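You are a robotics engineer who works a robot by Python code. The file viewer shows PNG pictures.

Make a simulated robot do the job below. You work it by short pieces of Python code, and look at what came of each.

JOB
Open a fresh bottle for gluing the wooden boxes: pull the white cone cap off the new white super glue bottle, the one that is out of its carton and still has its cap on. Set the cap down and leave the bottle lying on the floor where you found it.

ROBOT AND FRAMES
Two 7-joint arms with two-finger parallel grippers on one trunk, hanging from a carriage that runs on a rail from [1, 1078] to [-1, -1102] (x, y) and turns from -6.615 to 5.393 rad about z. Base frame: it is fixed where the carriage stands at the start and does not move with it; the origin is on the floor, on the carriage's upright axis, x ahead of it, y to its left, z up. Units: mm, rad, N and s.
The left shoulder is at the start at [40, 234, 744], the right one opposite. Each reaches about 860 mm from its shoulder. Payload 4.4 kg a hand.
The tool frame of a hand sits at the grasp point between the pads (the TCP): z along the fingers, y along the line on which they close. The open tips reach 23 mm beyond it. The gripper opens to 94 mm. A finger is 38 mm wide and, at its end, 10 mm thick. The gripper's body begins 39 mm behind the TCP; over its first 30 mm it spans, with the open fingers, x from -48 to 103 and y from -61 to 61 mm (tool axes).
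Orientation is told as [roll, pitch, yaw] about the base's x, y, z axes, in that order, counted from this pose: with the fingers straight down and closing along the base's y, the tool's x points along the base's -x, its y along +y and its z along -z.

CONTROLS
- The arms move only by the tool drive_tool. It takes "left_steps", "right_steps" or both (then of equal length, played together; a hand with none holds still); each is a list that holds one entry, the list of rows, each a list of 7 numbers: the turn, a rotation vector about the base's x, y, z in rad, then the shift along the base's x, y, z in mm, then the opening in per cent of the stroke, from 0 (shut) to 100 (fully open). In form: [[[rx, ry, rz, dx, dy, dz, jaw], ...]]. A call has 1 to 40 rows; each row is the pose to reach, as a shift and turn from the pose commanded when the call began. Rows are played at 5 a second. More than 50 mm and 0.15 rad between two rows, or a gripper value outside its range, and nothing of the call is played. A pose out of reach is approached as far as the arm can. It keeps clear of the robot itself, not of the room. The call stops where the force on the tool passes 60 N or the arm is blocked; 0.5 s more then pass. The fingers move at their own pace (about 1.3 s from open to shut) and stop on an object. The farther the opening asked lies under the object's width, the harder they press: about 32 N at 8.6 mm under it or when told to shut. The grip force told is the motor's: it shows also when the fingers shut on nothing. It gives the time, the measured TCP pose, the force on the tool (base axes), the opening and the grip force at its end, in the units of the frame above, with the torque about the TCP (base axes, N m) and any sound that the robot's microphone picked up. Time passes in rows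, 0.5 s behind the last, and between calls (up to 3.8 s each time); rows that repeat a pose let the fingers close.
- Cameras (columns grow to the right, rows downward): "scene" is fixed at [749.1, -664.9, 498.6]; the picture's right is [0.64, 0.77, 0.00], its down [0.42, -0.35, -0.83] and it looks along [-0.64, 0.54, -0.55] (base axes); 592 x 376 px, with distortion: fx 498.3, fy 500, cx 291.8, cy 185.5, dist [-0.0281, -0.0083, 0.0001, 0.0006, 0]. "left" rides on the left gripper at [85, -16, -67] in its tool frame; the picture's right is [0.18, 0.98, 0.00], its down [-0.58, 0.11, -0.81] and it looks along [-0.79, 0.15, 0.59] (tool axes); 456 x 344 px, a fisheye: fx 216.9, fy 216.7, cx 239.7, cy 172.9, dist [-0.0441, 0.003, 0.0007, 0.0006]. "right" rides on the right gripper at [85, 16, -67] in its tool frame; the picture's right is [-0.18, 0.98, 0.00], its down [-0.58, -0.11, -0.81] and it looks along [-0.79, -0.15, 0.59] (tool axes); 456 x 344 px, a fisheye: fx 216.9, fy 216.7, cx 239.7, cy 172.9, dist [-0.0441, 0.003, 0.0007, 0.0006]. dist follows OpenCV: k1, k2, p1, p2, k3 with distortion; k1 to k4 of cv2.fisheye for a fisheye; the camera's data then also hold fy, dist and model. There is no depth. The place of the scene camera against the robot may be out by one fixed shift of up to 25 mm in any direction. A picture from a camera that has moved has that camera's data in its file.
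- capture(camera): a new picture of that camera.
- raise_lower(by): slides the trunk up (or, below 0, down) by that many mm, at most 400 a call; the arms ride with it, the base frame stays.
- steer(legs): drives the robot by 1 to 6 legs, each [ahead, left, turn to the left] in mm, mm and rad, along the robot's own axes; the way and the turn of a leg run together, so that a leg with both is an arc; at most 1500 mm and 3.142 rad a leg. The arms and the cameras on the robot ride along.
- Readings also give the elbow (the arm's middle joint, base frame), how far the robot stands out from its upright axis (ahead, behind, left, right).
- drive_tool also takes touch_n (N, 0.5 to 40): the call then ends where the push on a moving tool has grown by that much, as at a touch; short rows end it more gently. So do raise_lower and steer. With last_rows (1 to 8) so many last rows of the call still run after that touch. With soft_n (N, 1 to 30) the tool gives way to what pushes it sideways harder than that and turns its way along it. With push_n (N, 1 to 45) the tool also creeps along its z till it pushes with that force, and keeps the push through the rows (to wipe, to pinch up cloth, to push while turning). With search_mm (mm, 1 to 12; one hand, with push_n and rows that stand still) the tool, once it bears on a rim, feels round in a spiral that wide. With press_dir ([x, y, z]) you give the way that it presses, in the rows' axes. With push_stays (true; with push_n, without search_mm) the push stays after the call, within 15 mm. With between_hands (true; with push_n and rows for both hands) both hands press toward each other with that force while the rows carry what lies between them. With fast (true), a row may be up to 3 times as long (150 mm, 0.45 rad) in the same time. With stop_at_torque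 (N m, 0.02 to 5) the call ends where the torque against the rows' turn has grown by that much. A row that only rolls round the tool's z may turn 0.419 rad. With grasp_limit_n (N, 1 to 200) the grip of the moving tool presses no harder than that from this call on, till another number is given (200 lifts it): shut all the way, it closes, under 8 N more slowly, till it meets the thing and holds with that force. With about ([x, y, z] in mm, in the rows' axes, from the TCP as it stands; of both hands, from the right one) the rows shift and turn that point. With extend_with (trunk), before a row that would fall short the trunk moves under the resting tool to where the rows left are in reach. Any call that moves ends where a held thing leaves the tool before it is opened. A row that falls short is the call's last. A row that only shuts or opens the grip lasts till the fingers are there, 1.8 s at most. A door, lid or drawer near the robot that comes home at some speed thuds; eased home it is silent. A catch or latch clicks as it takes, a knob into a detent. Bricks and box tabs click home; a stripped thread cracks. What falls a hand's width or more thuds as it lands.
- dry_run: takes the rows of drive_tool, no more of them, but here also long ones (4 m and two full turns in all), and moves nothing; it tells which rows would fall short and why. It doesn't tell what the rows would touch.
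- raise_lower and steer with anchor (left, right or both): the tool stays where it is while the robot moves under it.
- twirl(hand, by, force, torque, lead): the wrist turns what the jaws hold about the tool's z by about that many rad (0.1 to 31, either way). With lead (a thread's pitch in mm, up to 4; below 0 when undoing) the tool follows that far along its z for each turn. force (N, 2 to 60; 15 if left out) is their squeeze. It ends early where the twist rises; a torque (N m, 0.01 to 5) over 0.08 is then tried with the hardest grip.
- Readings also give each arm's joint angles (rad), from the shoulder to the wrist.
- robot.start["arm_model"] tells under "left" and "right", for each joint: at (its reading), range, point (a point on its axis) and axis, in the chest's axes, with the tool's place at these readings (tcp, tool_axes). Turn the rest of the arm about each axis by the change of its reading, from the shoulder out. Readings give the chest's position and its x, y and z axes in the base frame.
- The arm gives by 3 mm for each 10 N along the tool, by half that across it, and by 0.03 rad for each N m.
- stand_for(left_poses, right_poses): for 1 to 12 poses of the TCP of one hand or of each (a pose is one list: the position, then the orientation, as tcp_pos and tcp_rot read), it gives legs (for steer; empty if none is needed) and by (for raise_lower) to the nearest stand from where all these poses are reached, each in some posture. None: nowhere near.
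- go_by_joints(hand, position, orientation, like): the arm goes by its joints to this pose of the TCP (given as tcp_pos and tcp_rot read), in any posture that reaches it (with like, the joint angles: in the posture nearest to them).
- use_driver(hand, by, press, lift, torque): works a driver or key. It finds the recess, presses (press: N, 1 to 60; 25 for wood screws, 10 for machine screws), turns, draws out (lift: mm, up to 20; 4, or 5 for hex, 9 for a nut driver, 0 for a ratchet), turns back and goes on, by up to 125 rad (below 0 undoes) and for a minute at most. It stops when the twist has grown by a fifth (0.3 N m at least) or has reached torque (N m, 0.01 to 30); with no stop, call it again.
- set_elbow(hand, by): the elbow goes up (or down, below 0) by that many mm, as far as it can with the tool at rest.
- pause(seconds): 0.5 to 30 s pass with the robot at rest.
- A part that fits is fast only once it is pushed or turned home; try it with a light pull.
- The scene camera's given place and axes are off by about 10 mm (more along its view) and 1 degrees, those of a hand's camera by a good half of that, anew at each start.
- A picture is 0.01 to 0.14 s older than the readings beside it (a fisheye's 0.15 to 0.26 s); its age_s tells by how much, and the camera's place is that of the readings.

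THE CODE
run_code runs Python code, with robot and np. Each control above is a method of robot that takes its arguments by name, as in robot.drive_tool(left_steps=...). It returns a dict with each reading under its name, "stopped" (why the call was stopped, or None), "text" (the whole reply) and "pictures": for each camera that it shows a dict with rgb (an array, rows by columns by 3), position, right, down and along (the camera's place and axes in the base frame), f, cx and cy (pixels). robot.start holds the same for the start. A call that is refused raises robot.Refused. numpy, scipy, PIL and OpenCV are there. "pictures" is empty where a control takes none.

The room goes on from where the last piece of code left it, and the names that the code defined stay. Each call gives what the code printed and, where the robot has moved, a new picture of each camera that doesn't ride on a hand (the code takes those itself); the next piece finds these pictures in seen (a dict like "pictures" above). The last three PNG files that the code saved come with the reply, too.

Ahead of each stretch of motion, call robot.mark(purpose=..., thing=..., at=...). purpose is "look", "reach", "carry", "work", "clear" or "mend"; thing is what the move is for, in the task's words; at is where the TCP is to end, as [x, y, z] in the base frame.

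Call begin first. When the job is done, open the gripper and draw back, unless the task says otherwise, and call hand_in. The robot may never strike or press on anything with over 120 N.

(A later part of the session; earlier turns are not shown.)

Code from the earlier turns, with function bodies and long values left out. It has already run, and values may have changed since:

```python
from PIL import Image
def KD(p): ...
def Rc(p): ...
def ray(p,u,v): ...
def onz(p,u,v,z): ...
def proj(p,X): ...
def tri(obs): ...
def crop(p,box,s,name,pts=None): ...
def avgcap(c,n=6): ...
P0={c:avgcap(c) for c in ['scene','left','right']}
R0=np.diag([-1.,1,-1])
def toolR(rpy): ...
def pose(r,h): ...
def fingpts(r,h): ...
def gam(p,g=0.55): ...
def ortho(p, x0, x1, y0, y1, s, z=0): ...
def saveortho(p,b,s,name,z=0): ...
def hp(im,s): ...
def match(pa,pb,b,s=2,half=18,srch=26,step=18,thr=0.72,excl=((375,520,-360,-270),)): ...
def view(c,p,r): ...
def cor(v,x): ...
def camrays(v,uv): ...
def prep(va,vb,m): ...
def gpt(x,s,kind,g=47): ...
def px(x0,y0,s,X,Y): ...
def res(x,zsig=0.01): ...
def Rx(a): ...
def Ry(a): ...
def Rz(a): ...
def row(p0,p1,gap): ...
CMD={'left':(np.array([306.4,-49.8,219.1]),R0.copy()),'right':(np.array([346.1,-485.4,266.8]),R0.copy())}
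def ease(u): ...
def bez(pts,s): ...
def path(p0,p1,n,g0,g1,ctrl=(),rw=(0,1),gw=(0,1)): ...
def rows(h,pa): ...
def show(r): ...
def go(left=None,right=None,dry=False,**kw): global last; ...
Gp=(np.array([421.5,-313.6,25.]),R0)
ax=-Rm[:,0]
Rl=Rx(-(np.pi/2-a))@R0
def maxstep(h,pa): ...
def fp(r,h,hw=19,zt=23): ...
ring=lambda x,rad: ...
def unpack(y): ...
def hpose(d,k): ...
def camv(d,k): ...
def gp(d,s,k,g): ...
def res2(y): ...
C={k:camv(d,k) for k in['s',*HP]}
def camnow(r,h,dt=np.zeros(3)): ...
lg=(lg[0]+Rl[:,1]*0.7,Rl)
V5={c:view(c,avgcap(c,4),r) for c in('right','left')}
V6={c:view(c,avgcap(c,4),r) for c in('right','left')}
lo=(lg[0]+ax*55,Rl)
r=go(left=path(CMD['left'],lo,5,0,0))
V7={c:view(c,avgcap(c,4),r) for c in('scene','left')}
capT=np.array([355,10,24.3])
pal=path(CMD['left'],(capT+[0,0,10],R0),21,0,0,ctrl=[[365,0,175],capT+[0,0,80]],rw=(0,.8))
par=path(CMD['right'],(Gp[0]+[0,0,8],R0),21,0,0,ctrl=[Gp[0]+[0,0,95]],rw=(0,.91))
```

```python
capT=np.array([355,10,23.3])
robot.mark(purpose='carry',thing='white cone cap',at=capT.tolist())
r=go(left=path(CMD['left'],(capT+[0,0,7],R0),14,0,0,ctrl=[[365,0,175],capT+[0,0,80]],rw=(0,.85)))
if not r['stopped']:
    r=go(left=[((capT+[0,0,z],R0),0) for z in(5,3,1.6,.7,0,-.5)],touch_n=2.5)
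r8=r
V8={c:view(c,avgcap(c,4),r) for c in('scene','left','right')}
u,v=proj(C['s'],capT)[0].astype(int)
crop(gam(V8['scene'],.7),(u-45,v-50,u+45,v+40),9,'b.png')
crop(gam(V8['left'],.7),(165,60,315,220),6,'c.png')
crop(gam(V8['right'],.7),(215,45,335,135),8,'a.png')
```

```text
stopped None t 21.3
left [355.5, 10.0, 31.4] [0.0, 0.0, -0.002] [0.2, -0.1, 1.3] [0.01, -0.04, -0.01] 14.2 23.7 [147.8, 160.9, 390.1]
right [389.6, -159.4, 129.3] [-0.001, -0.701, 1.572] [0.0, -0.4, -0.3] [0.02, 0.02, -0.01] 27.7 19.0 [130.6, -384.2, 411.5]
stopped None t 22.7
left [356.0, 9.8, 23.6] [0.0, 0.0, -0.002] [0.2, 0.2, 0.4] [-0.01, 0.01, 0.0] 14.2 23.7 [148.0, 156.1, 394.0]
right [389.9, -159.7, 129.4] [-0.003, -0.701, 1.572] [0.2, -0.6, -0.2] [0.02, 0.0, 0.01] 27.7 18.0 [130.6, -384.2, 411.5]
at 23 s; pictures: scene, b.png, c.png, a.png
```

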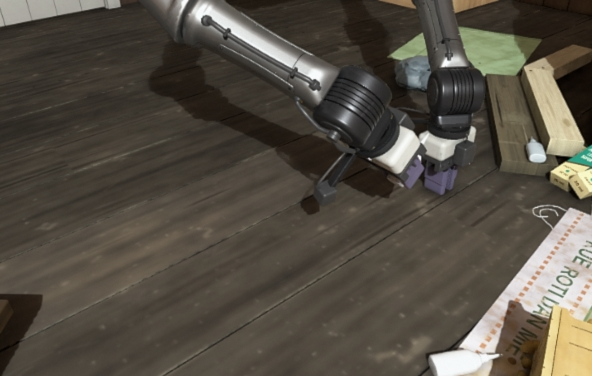

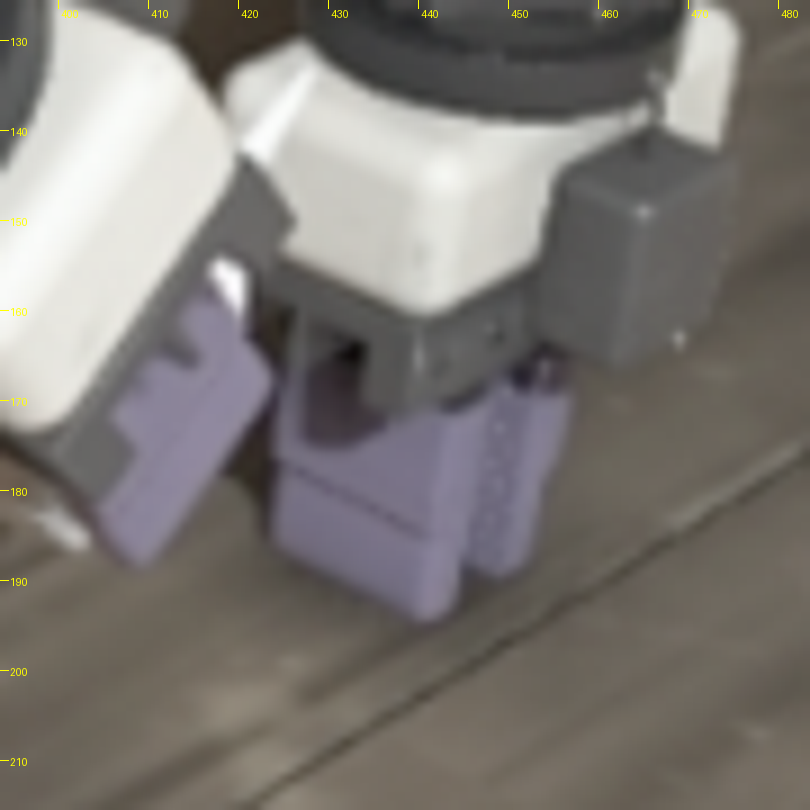

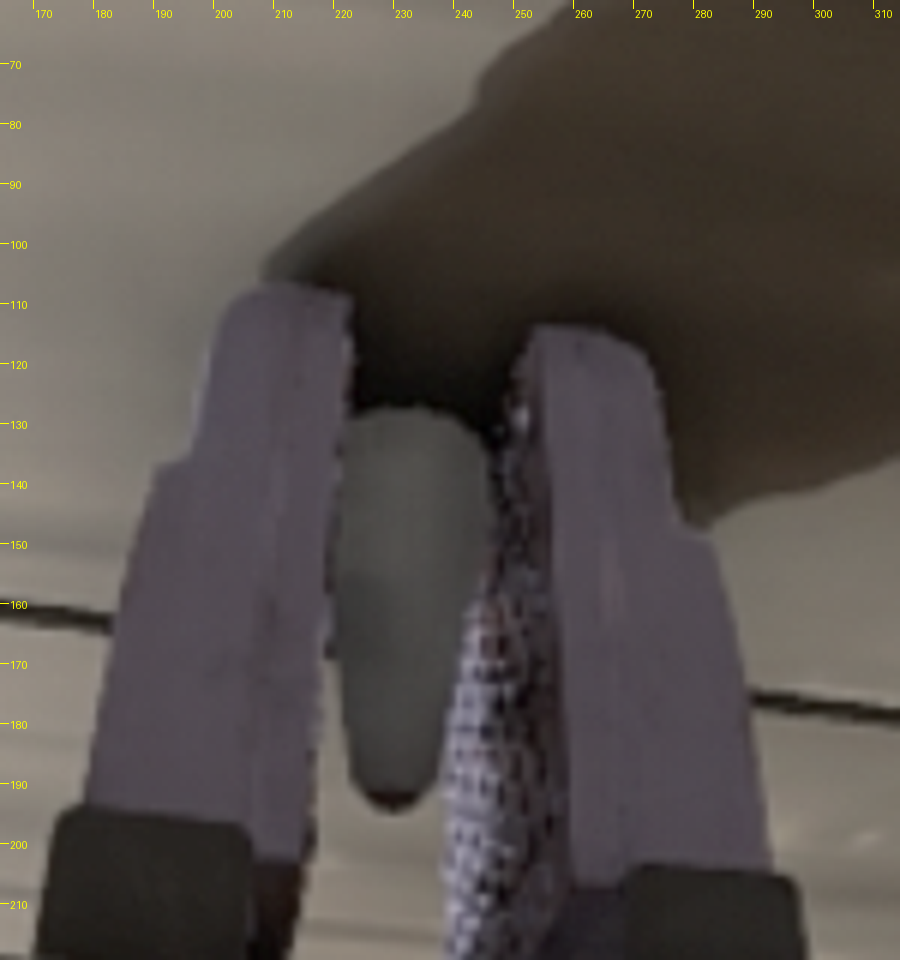

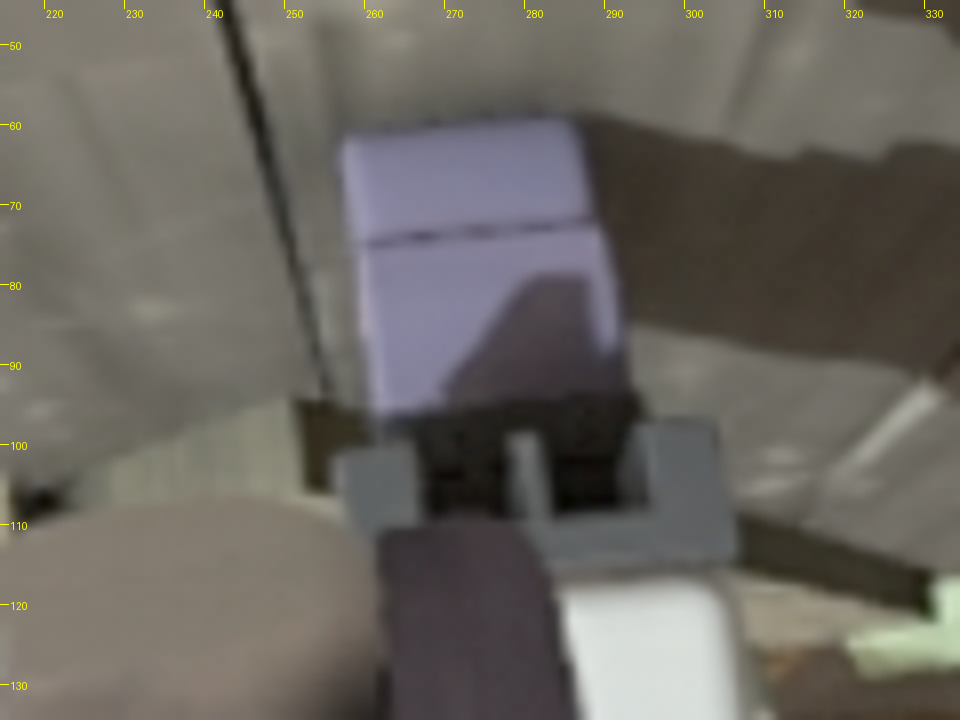

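```python
p=CMD['left'][0]
r=go(left=[((p-[0,0,z],R0),0) for z in(.8,1.4,1.8)],touch_n=2.5)
p=CMD['left'][0]; up=np.array([340,25,150.])
robot.mark(purpose='clear',thing='white cone cap',at=up.tolist())
r=go(left=[((p,R0),40)]+path((p,R0),(up,R0),7,40,70,ctrl=[p+[0,0,90]]))
V9={c:view(c,avgcap(c,4),r) for c in('scene','left','right')}
crop(V9['scene'],(u-45,v-50,u+45,v+40),8,'b.png')
crop(V9['right'],(190,45,335,230),5,'a.png')
```

```text
stopped stopped in row 3 (left hand): the force on the tool changed by as much as was asked; the commanded pose now lies on the row's line, as far along as the tool got t 24.0
left [356.1, 10.3, 22.4] [0.0, 0.0, -0.002] [-0.6, 0.7, -0.1] [0.02, 0.01, -0.02] 14.2 23.4 [147.1, 154.2, 393.9]
right [389.7, -159.6, 129.3] [-0.001, -0.701, 1.572] [0.6, -0.1, -0.6] [0.0, 0.0, -0.04] 27.7 18.8 [130.6, -384.2, 411.5]
stopped None t 25.9
left [340.5, 24.9, 151.3] [-0.005, -0.001, 0.0] [0.4, -0.1, 1.1] [-0.01, -0.03, 0.02] 69.6 0.2 [74.1, 203.8, 371.7]
right [389.7, -159.7, 129.3] [-0.001, -0.701, 1.572] [0.3, -0.3, -0.5] [-0.03, 0.02, 0.01] 27.7 18.4 [130.6, -384.2, 411.5]
at 26 s; pictures: scene, b.png, a.png
```

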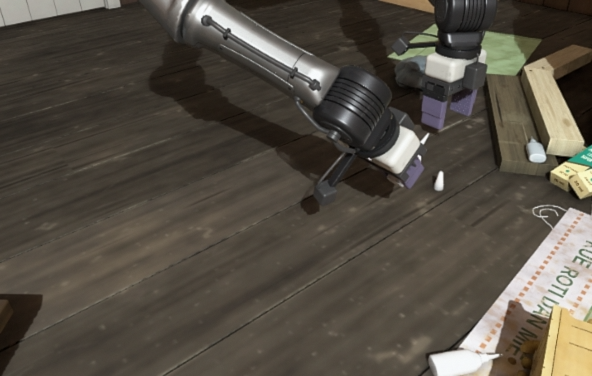

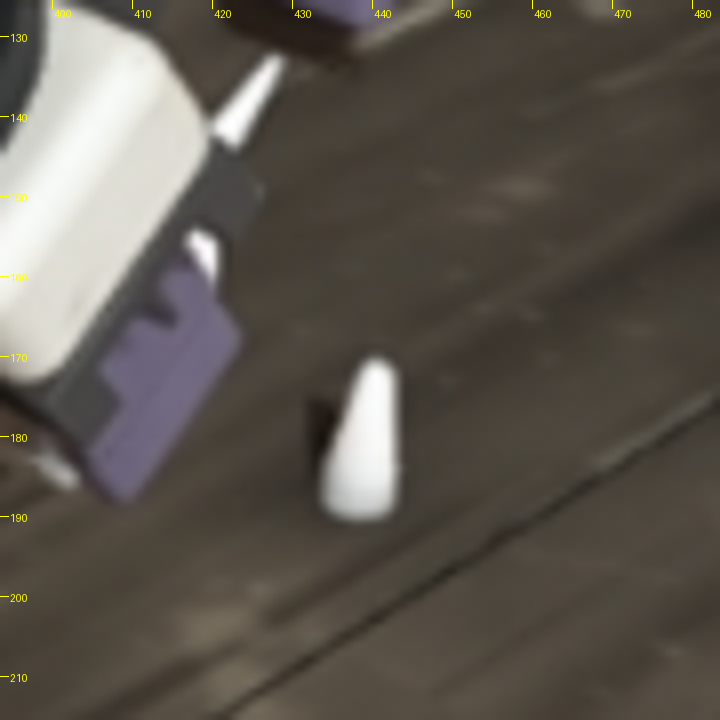

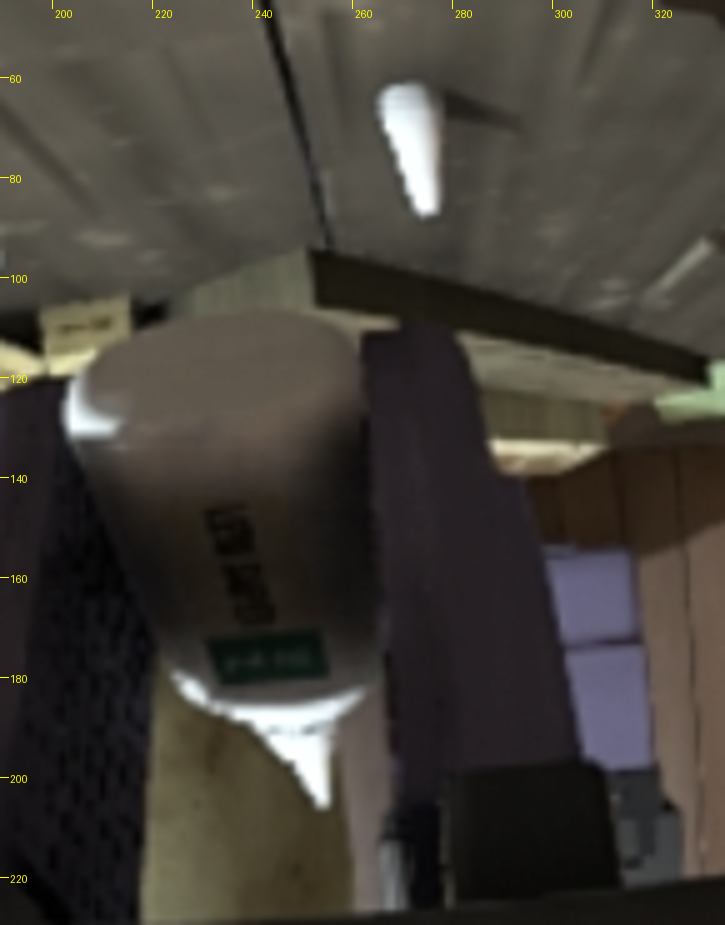

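```python
robot.mark(purpose='carry',thing='new white super glue bottle',at=Gp[0].tolist())
par=path(CMD['right'],(Gp[0]+[0,0,5],R0),21,0,0,ctrl=[Gp[0]+[0,0,95]],rw=(0,.91))
r=go(right=par,grasp_limit_n=9)
if not r['stopped']:
    r=go(right=[((Gp[0]+[0,0,z],R0),0) for z in(3,1.5,.5,-.3)],touch_n=4)
V10={c:view(c,avgcap(c,4),r) for c in('scene','right')}
crop(V10['right'],(130,60,370,250),5,'a.png')
crop(V10['scene'],(280,210,400,335),8,'b.png')
```

```text
stopped None t 30.6
left [340.7, 24.6, 151.2] [-0.005, -0.001, 0.0] [0.7, -0.2, 0.5] [0.01, 0.01, 0.01] 69.6 0.1 [74.1, 203.8, 371.7]
right [422.3, -312.1, 30.3] [-0.002, -0.006, 0.004] [-0.2, -0.6, 0.4] [-0.01, 0.02, 0.0] 27.7 10.4 [172.9, -328.6, 402.6]
stopped None t 31.8
left [340.7, 24.4, 151.1] [-0.005, -0.001, 0.0] [0.6, -0.7, -0.8] [-0.02, 0.0, 0.02] 69.6 0.1 [74.1, 203.8, 371.7]
right [423.1, -313.8, 26.0] [-0.002, -0.004, 0.004] [0.4, -0.6, 1.9] [-0.01, 0.09, 0.02] 27.7 10.1 [180.3, -324.4, 408.2]
at 32 s; pictures: scene, a.png, b.png
```

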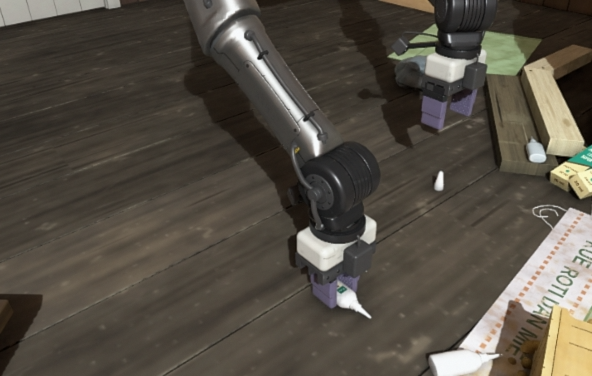

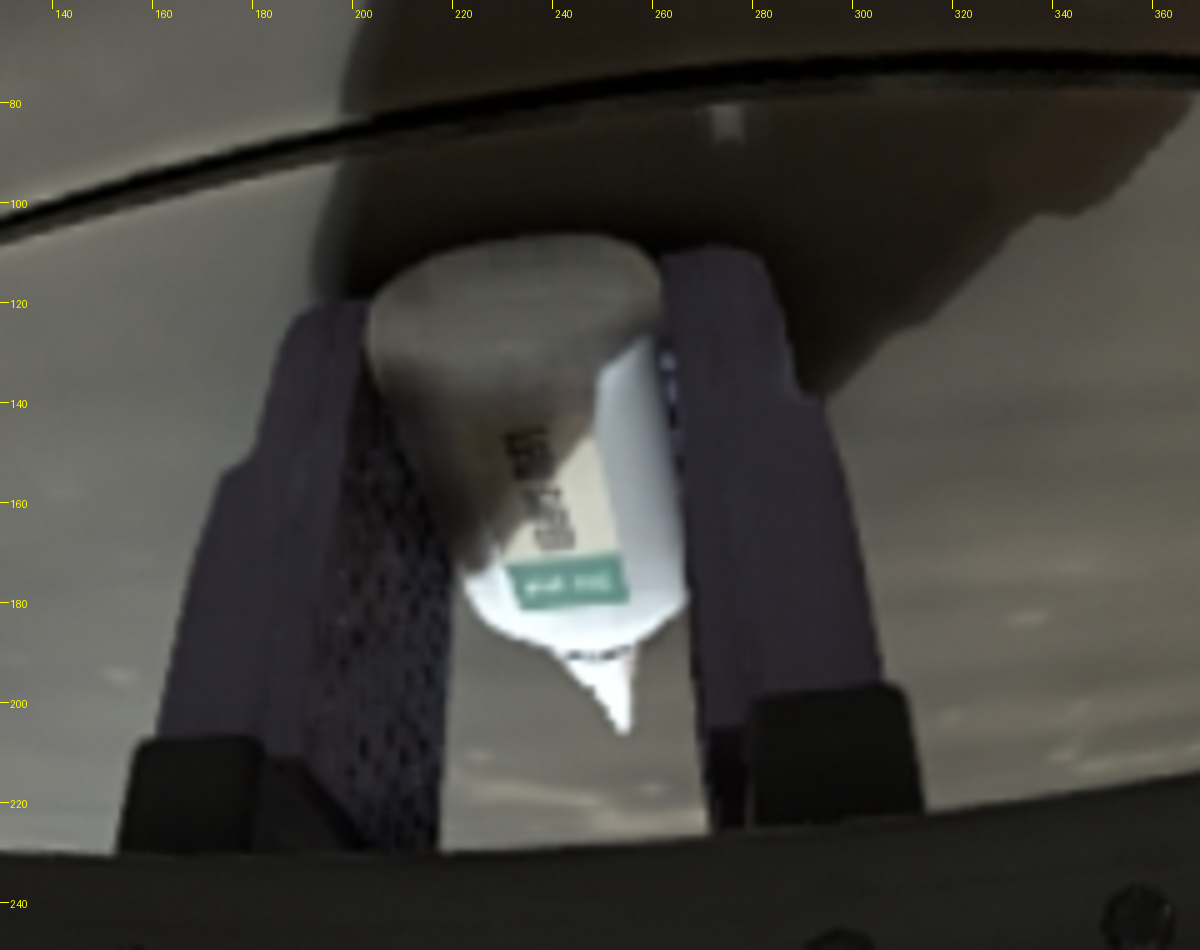

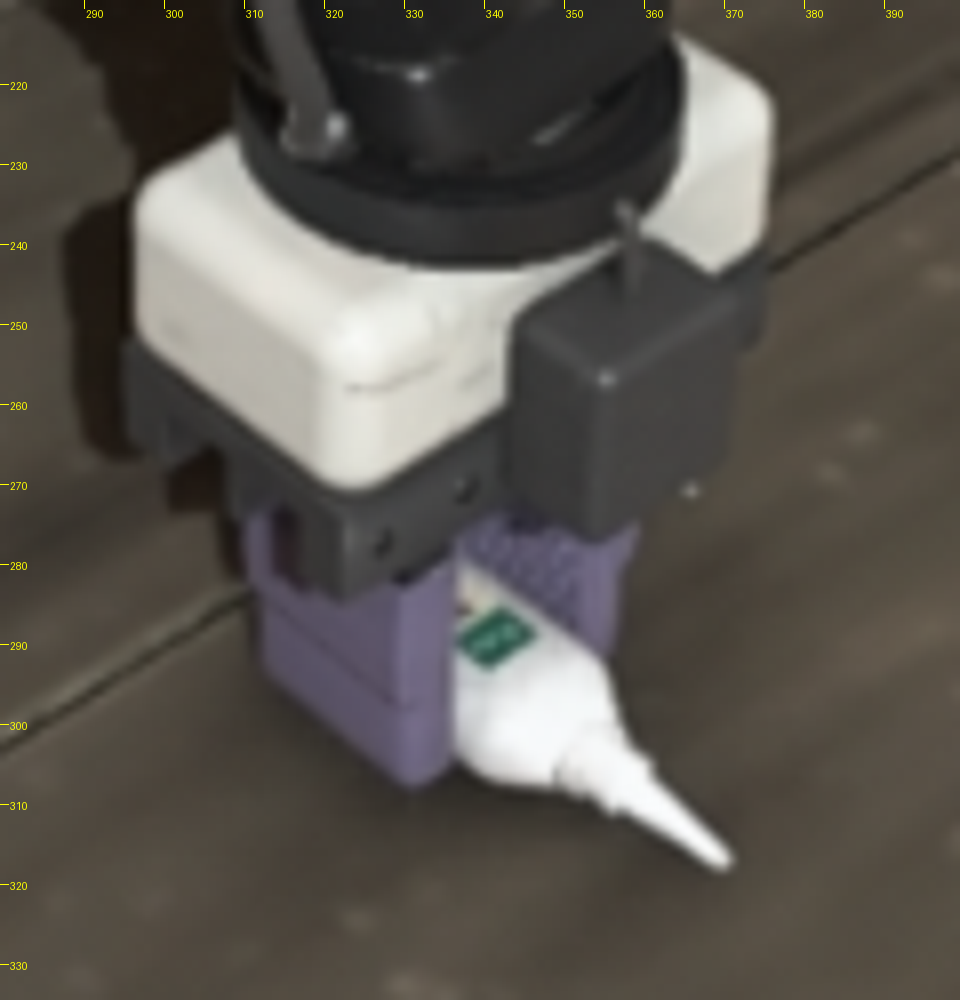

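```python
p=CMD['right'][0]; up=np.array([385,-340,170.])
robot.mark(purpose='clear',thing='new white super glue bottle',at=up.tolist())
r=go(right=[((p,R0),50)]+path((p,R0),(up,R0),8,50,80,ctrl=[p+[0,0,95]]))
V11={c:view(c,avgcap(c,4),r) for c in('scene','right','left')}
crop(V11['scene'],(305,262,390,332),10,'a.png')
Image.fromarray(np.vstack([P0['scene']['rgb'],V11['scene']['rgb']])).resize((1184,1504)).save('b.png')
Image.fromarray(np.hstack([V11['left']['rgb'],V11['right']['rgb']])).resize((1824,688)).save('c.png')
```

```text
stopped None t 34.7
left [340.3, 24.5, 151.1] [-0.005, -0.001, 0.0] [0.3, 0.2, -0.8] [-0.02, 0.01, -0.01] 69.6 0.1 [74.1, 203.8, 371.7]
right [385.9, -340.1, 169.0] [0.003, -0.001, 0.005] [-0.2, -1.3, -0.6] [0.01, -0.02, -0.03] 79.9 0.1 [83.7, -427.0, 423.5]
at 35 s; pictures: scene, a.png, b.png, c.png
```

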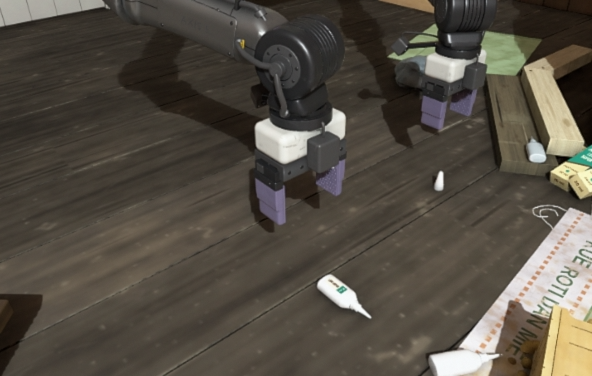

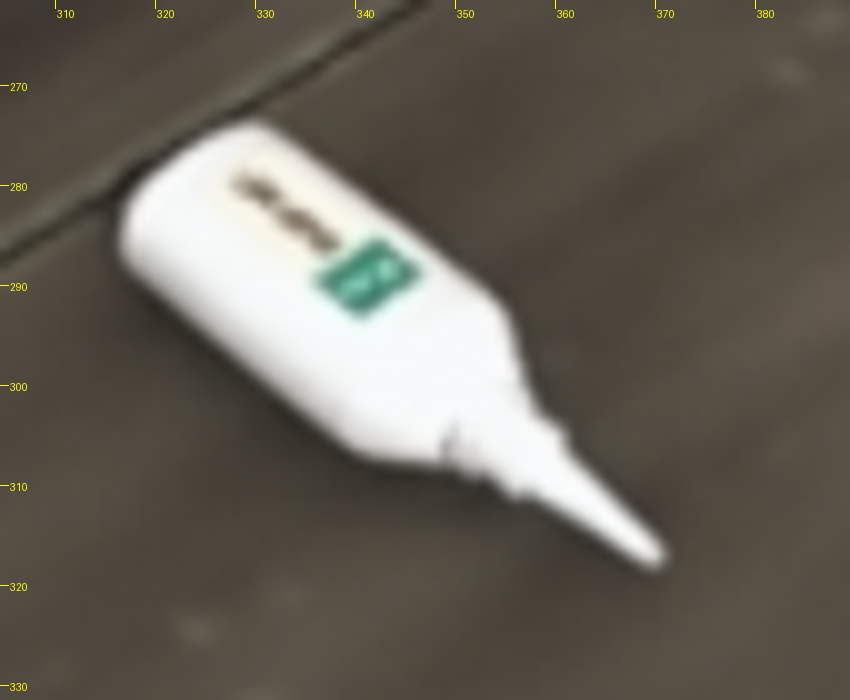

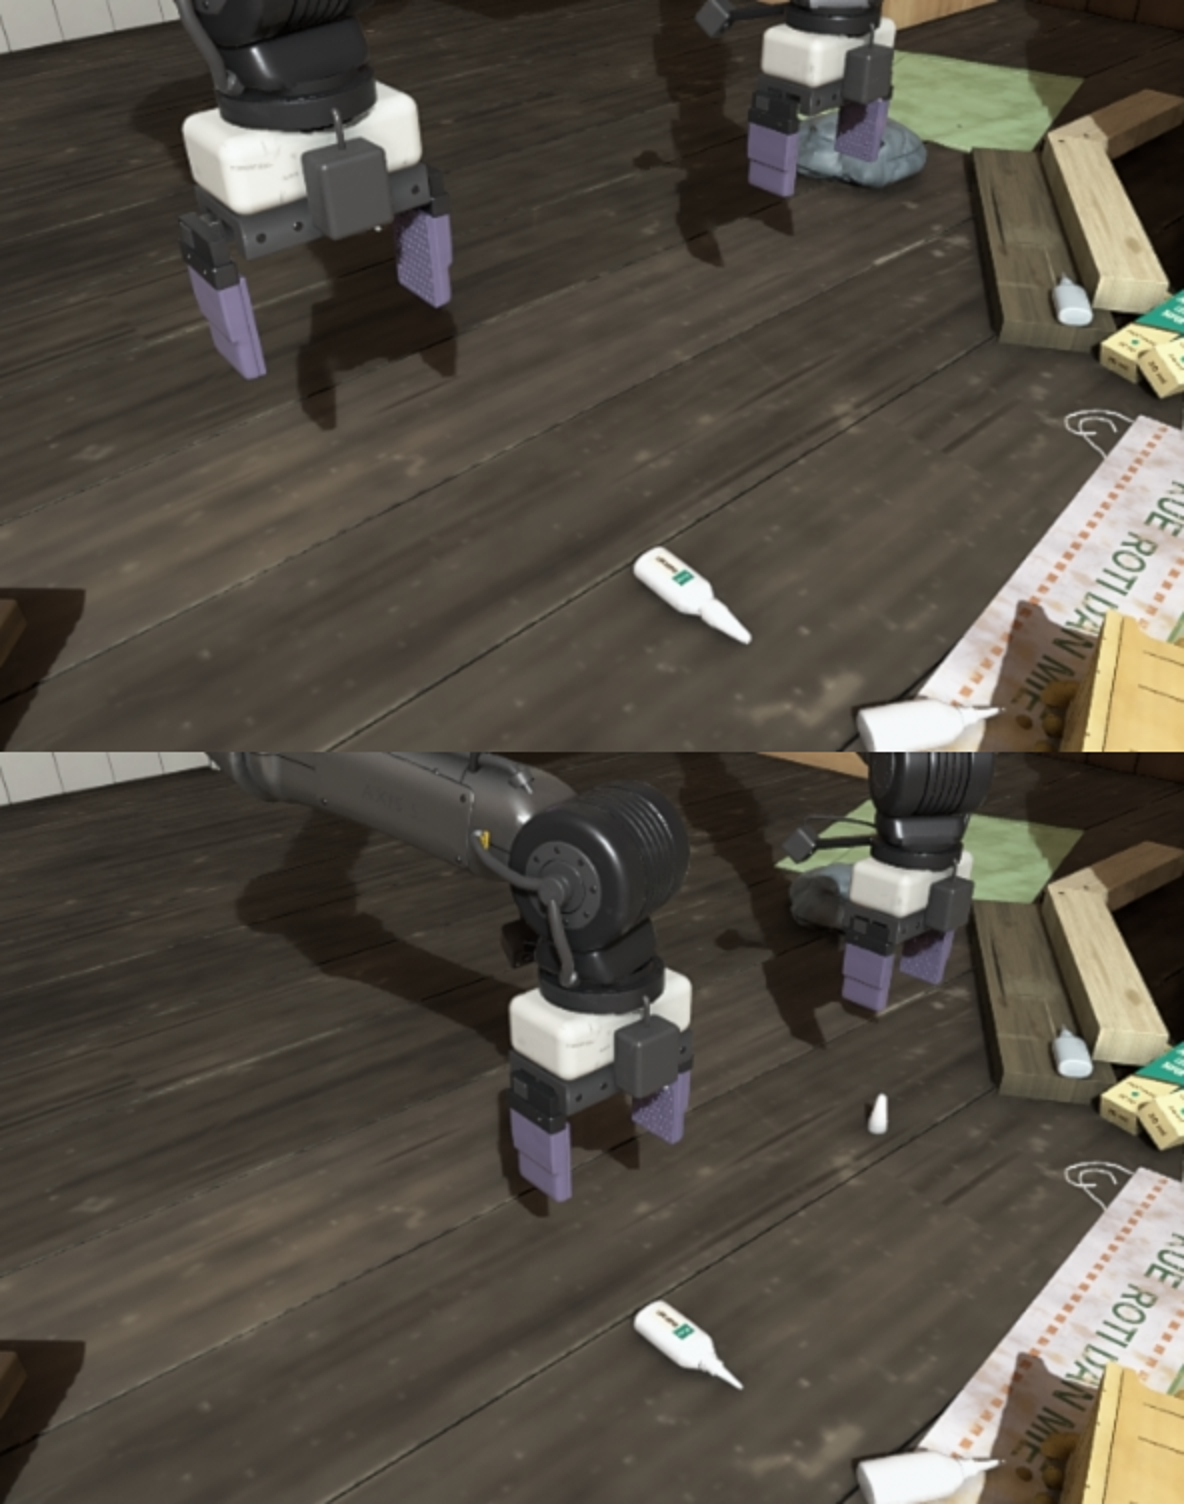

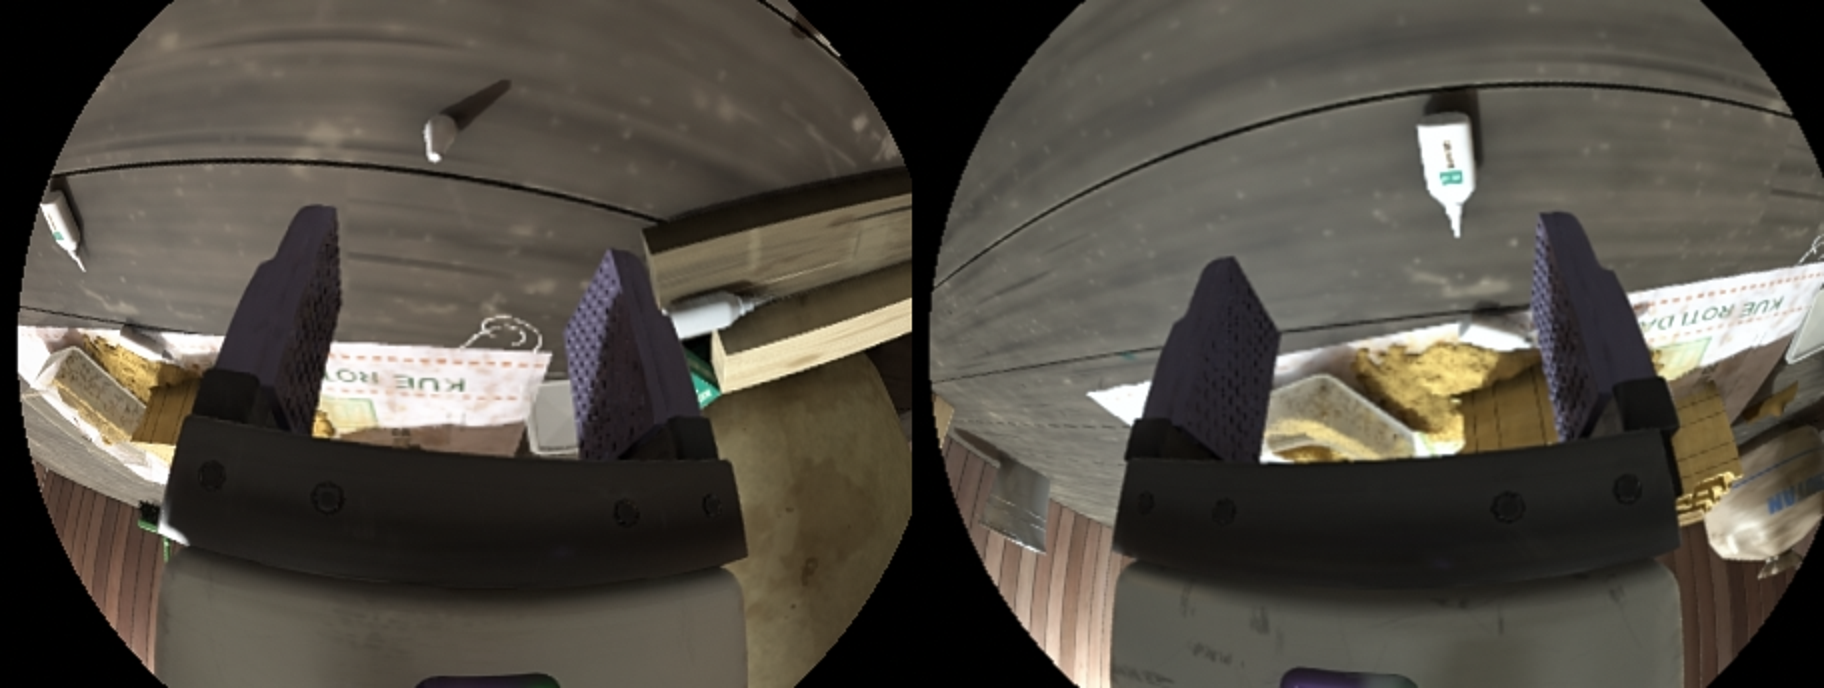

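Request:
hand_in()

```text
Handed in.
```

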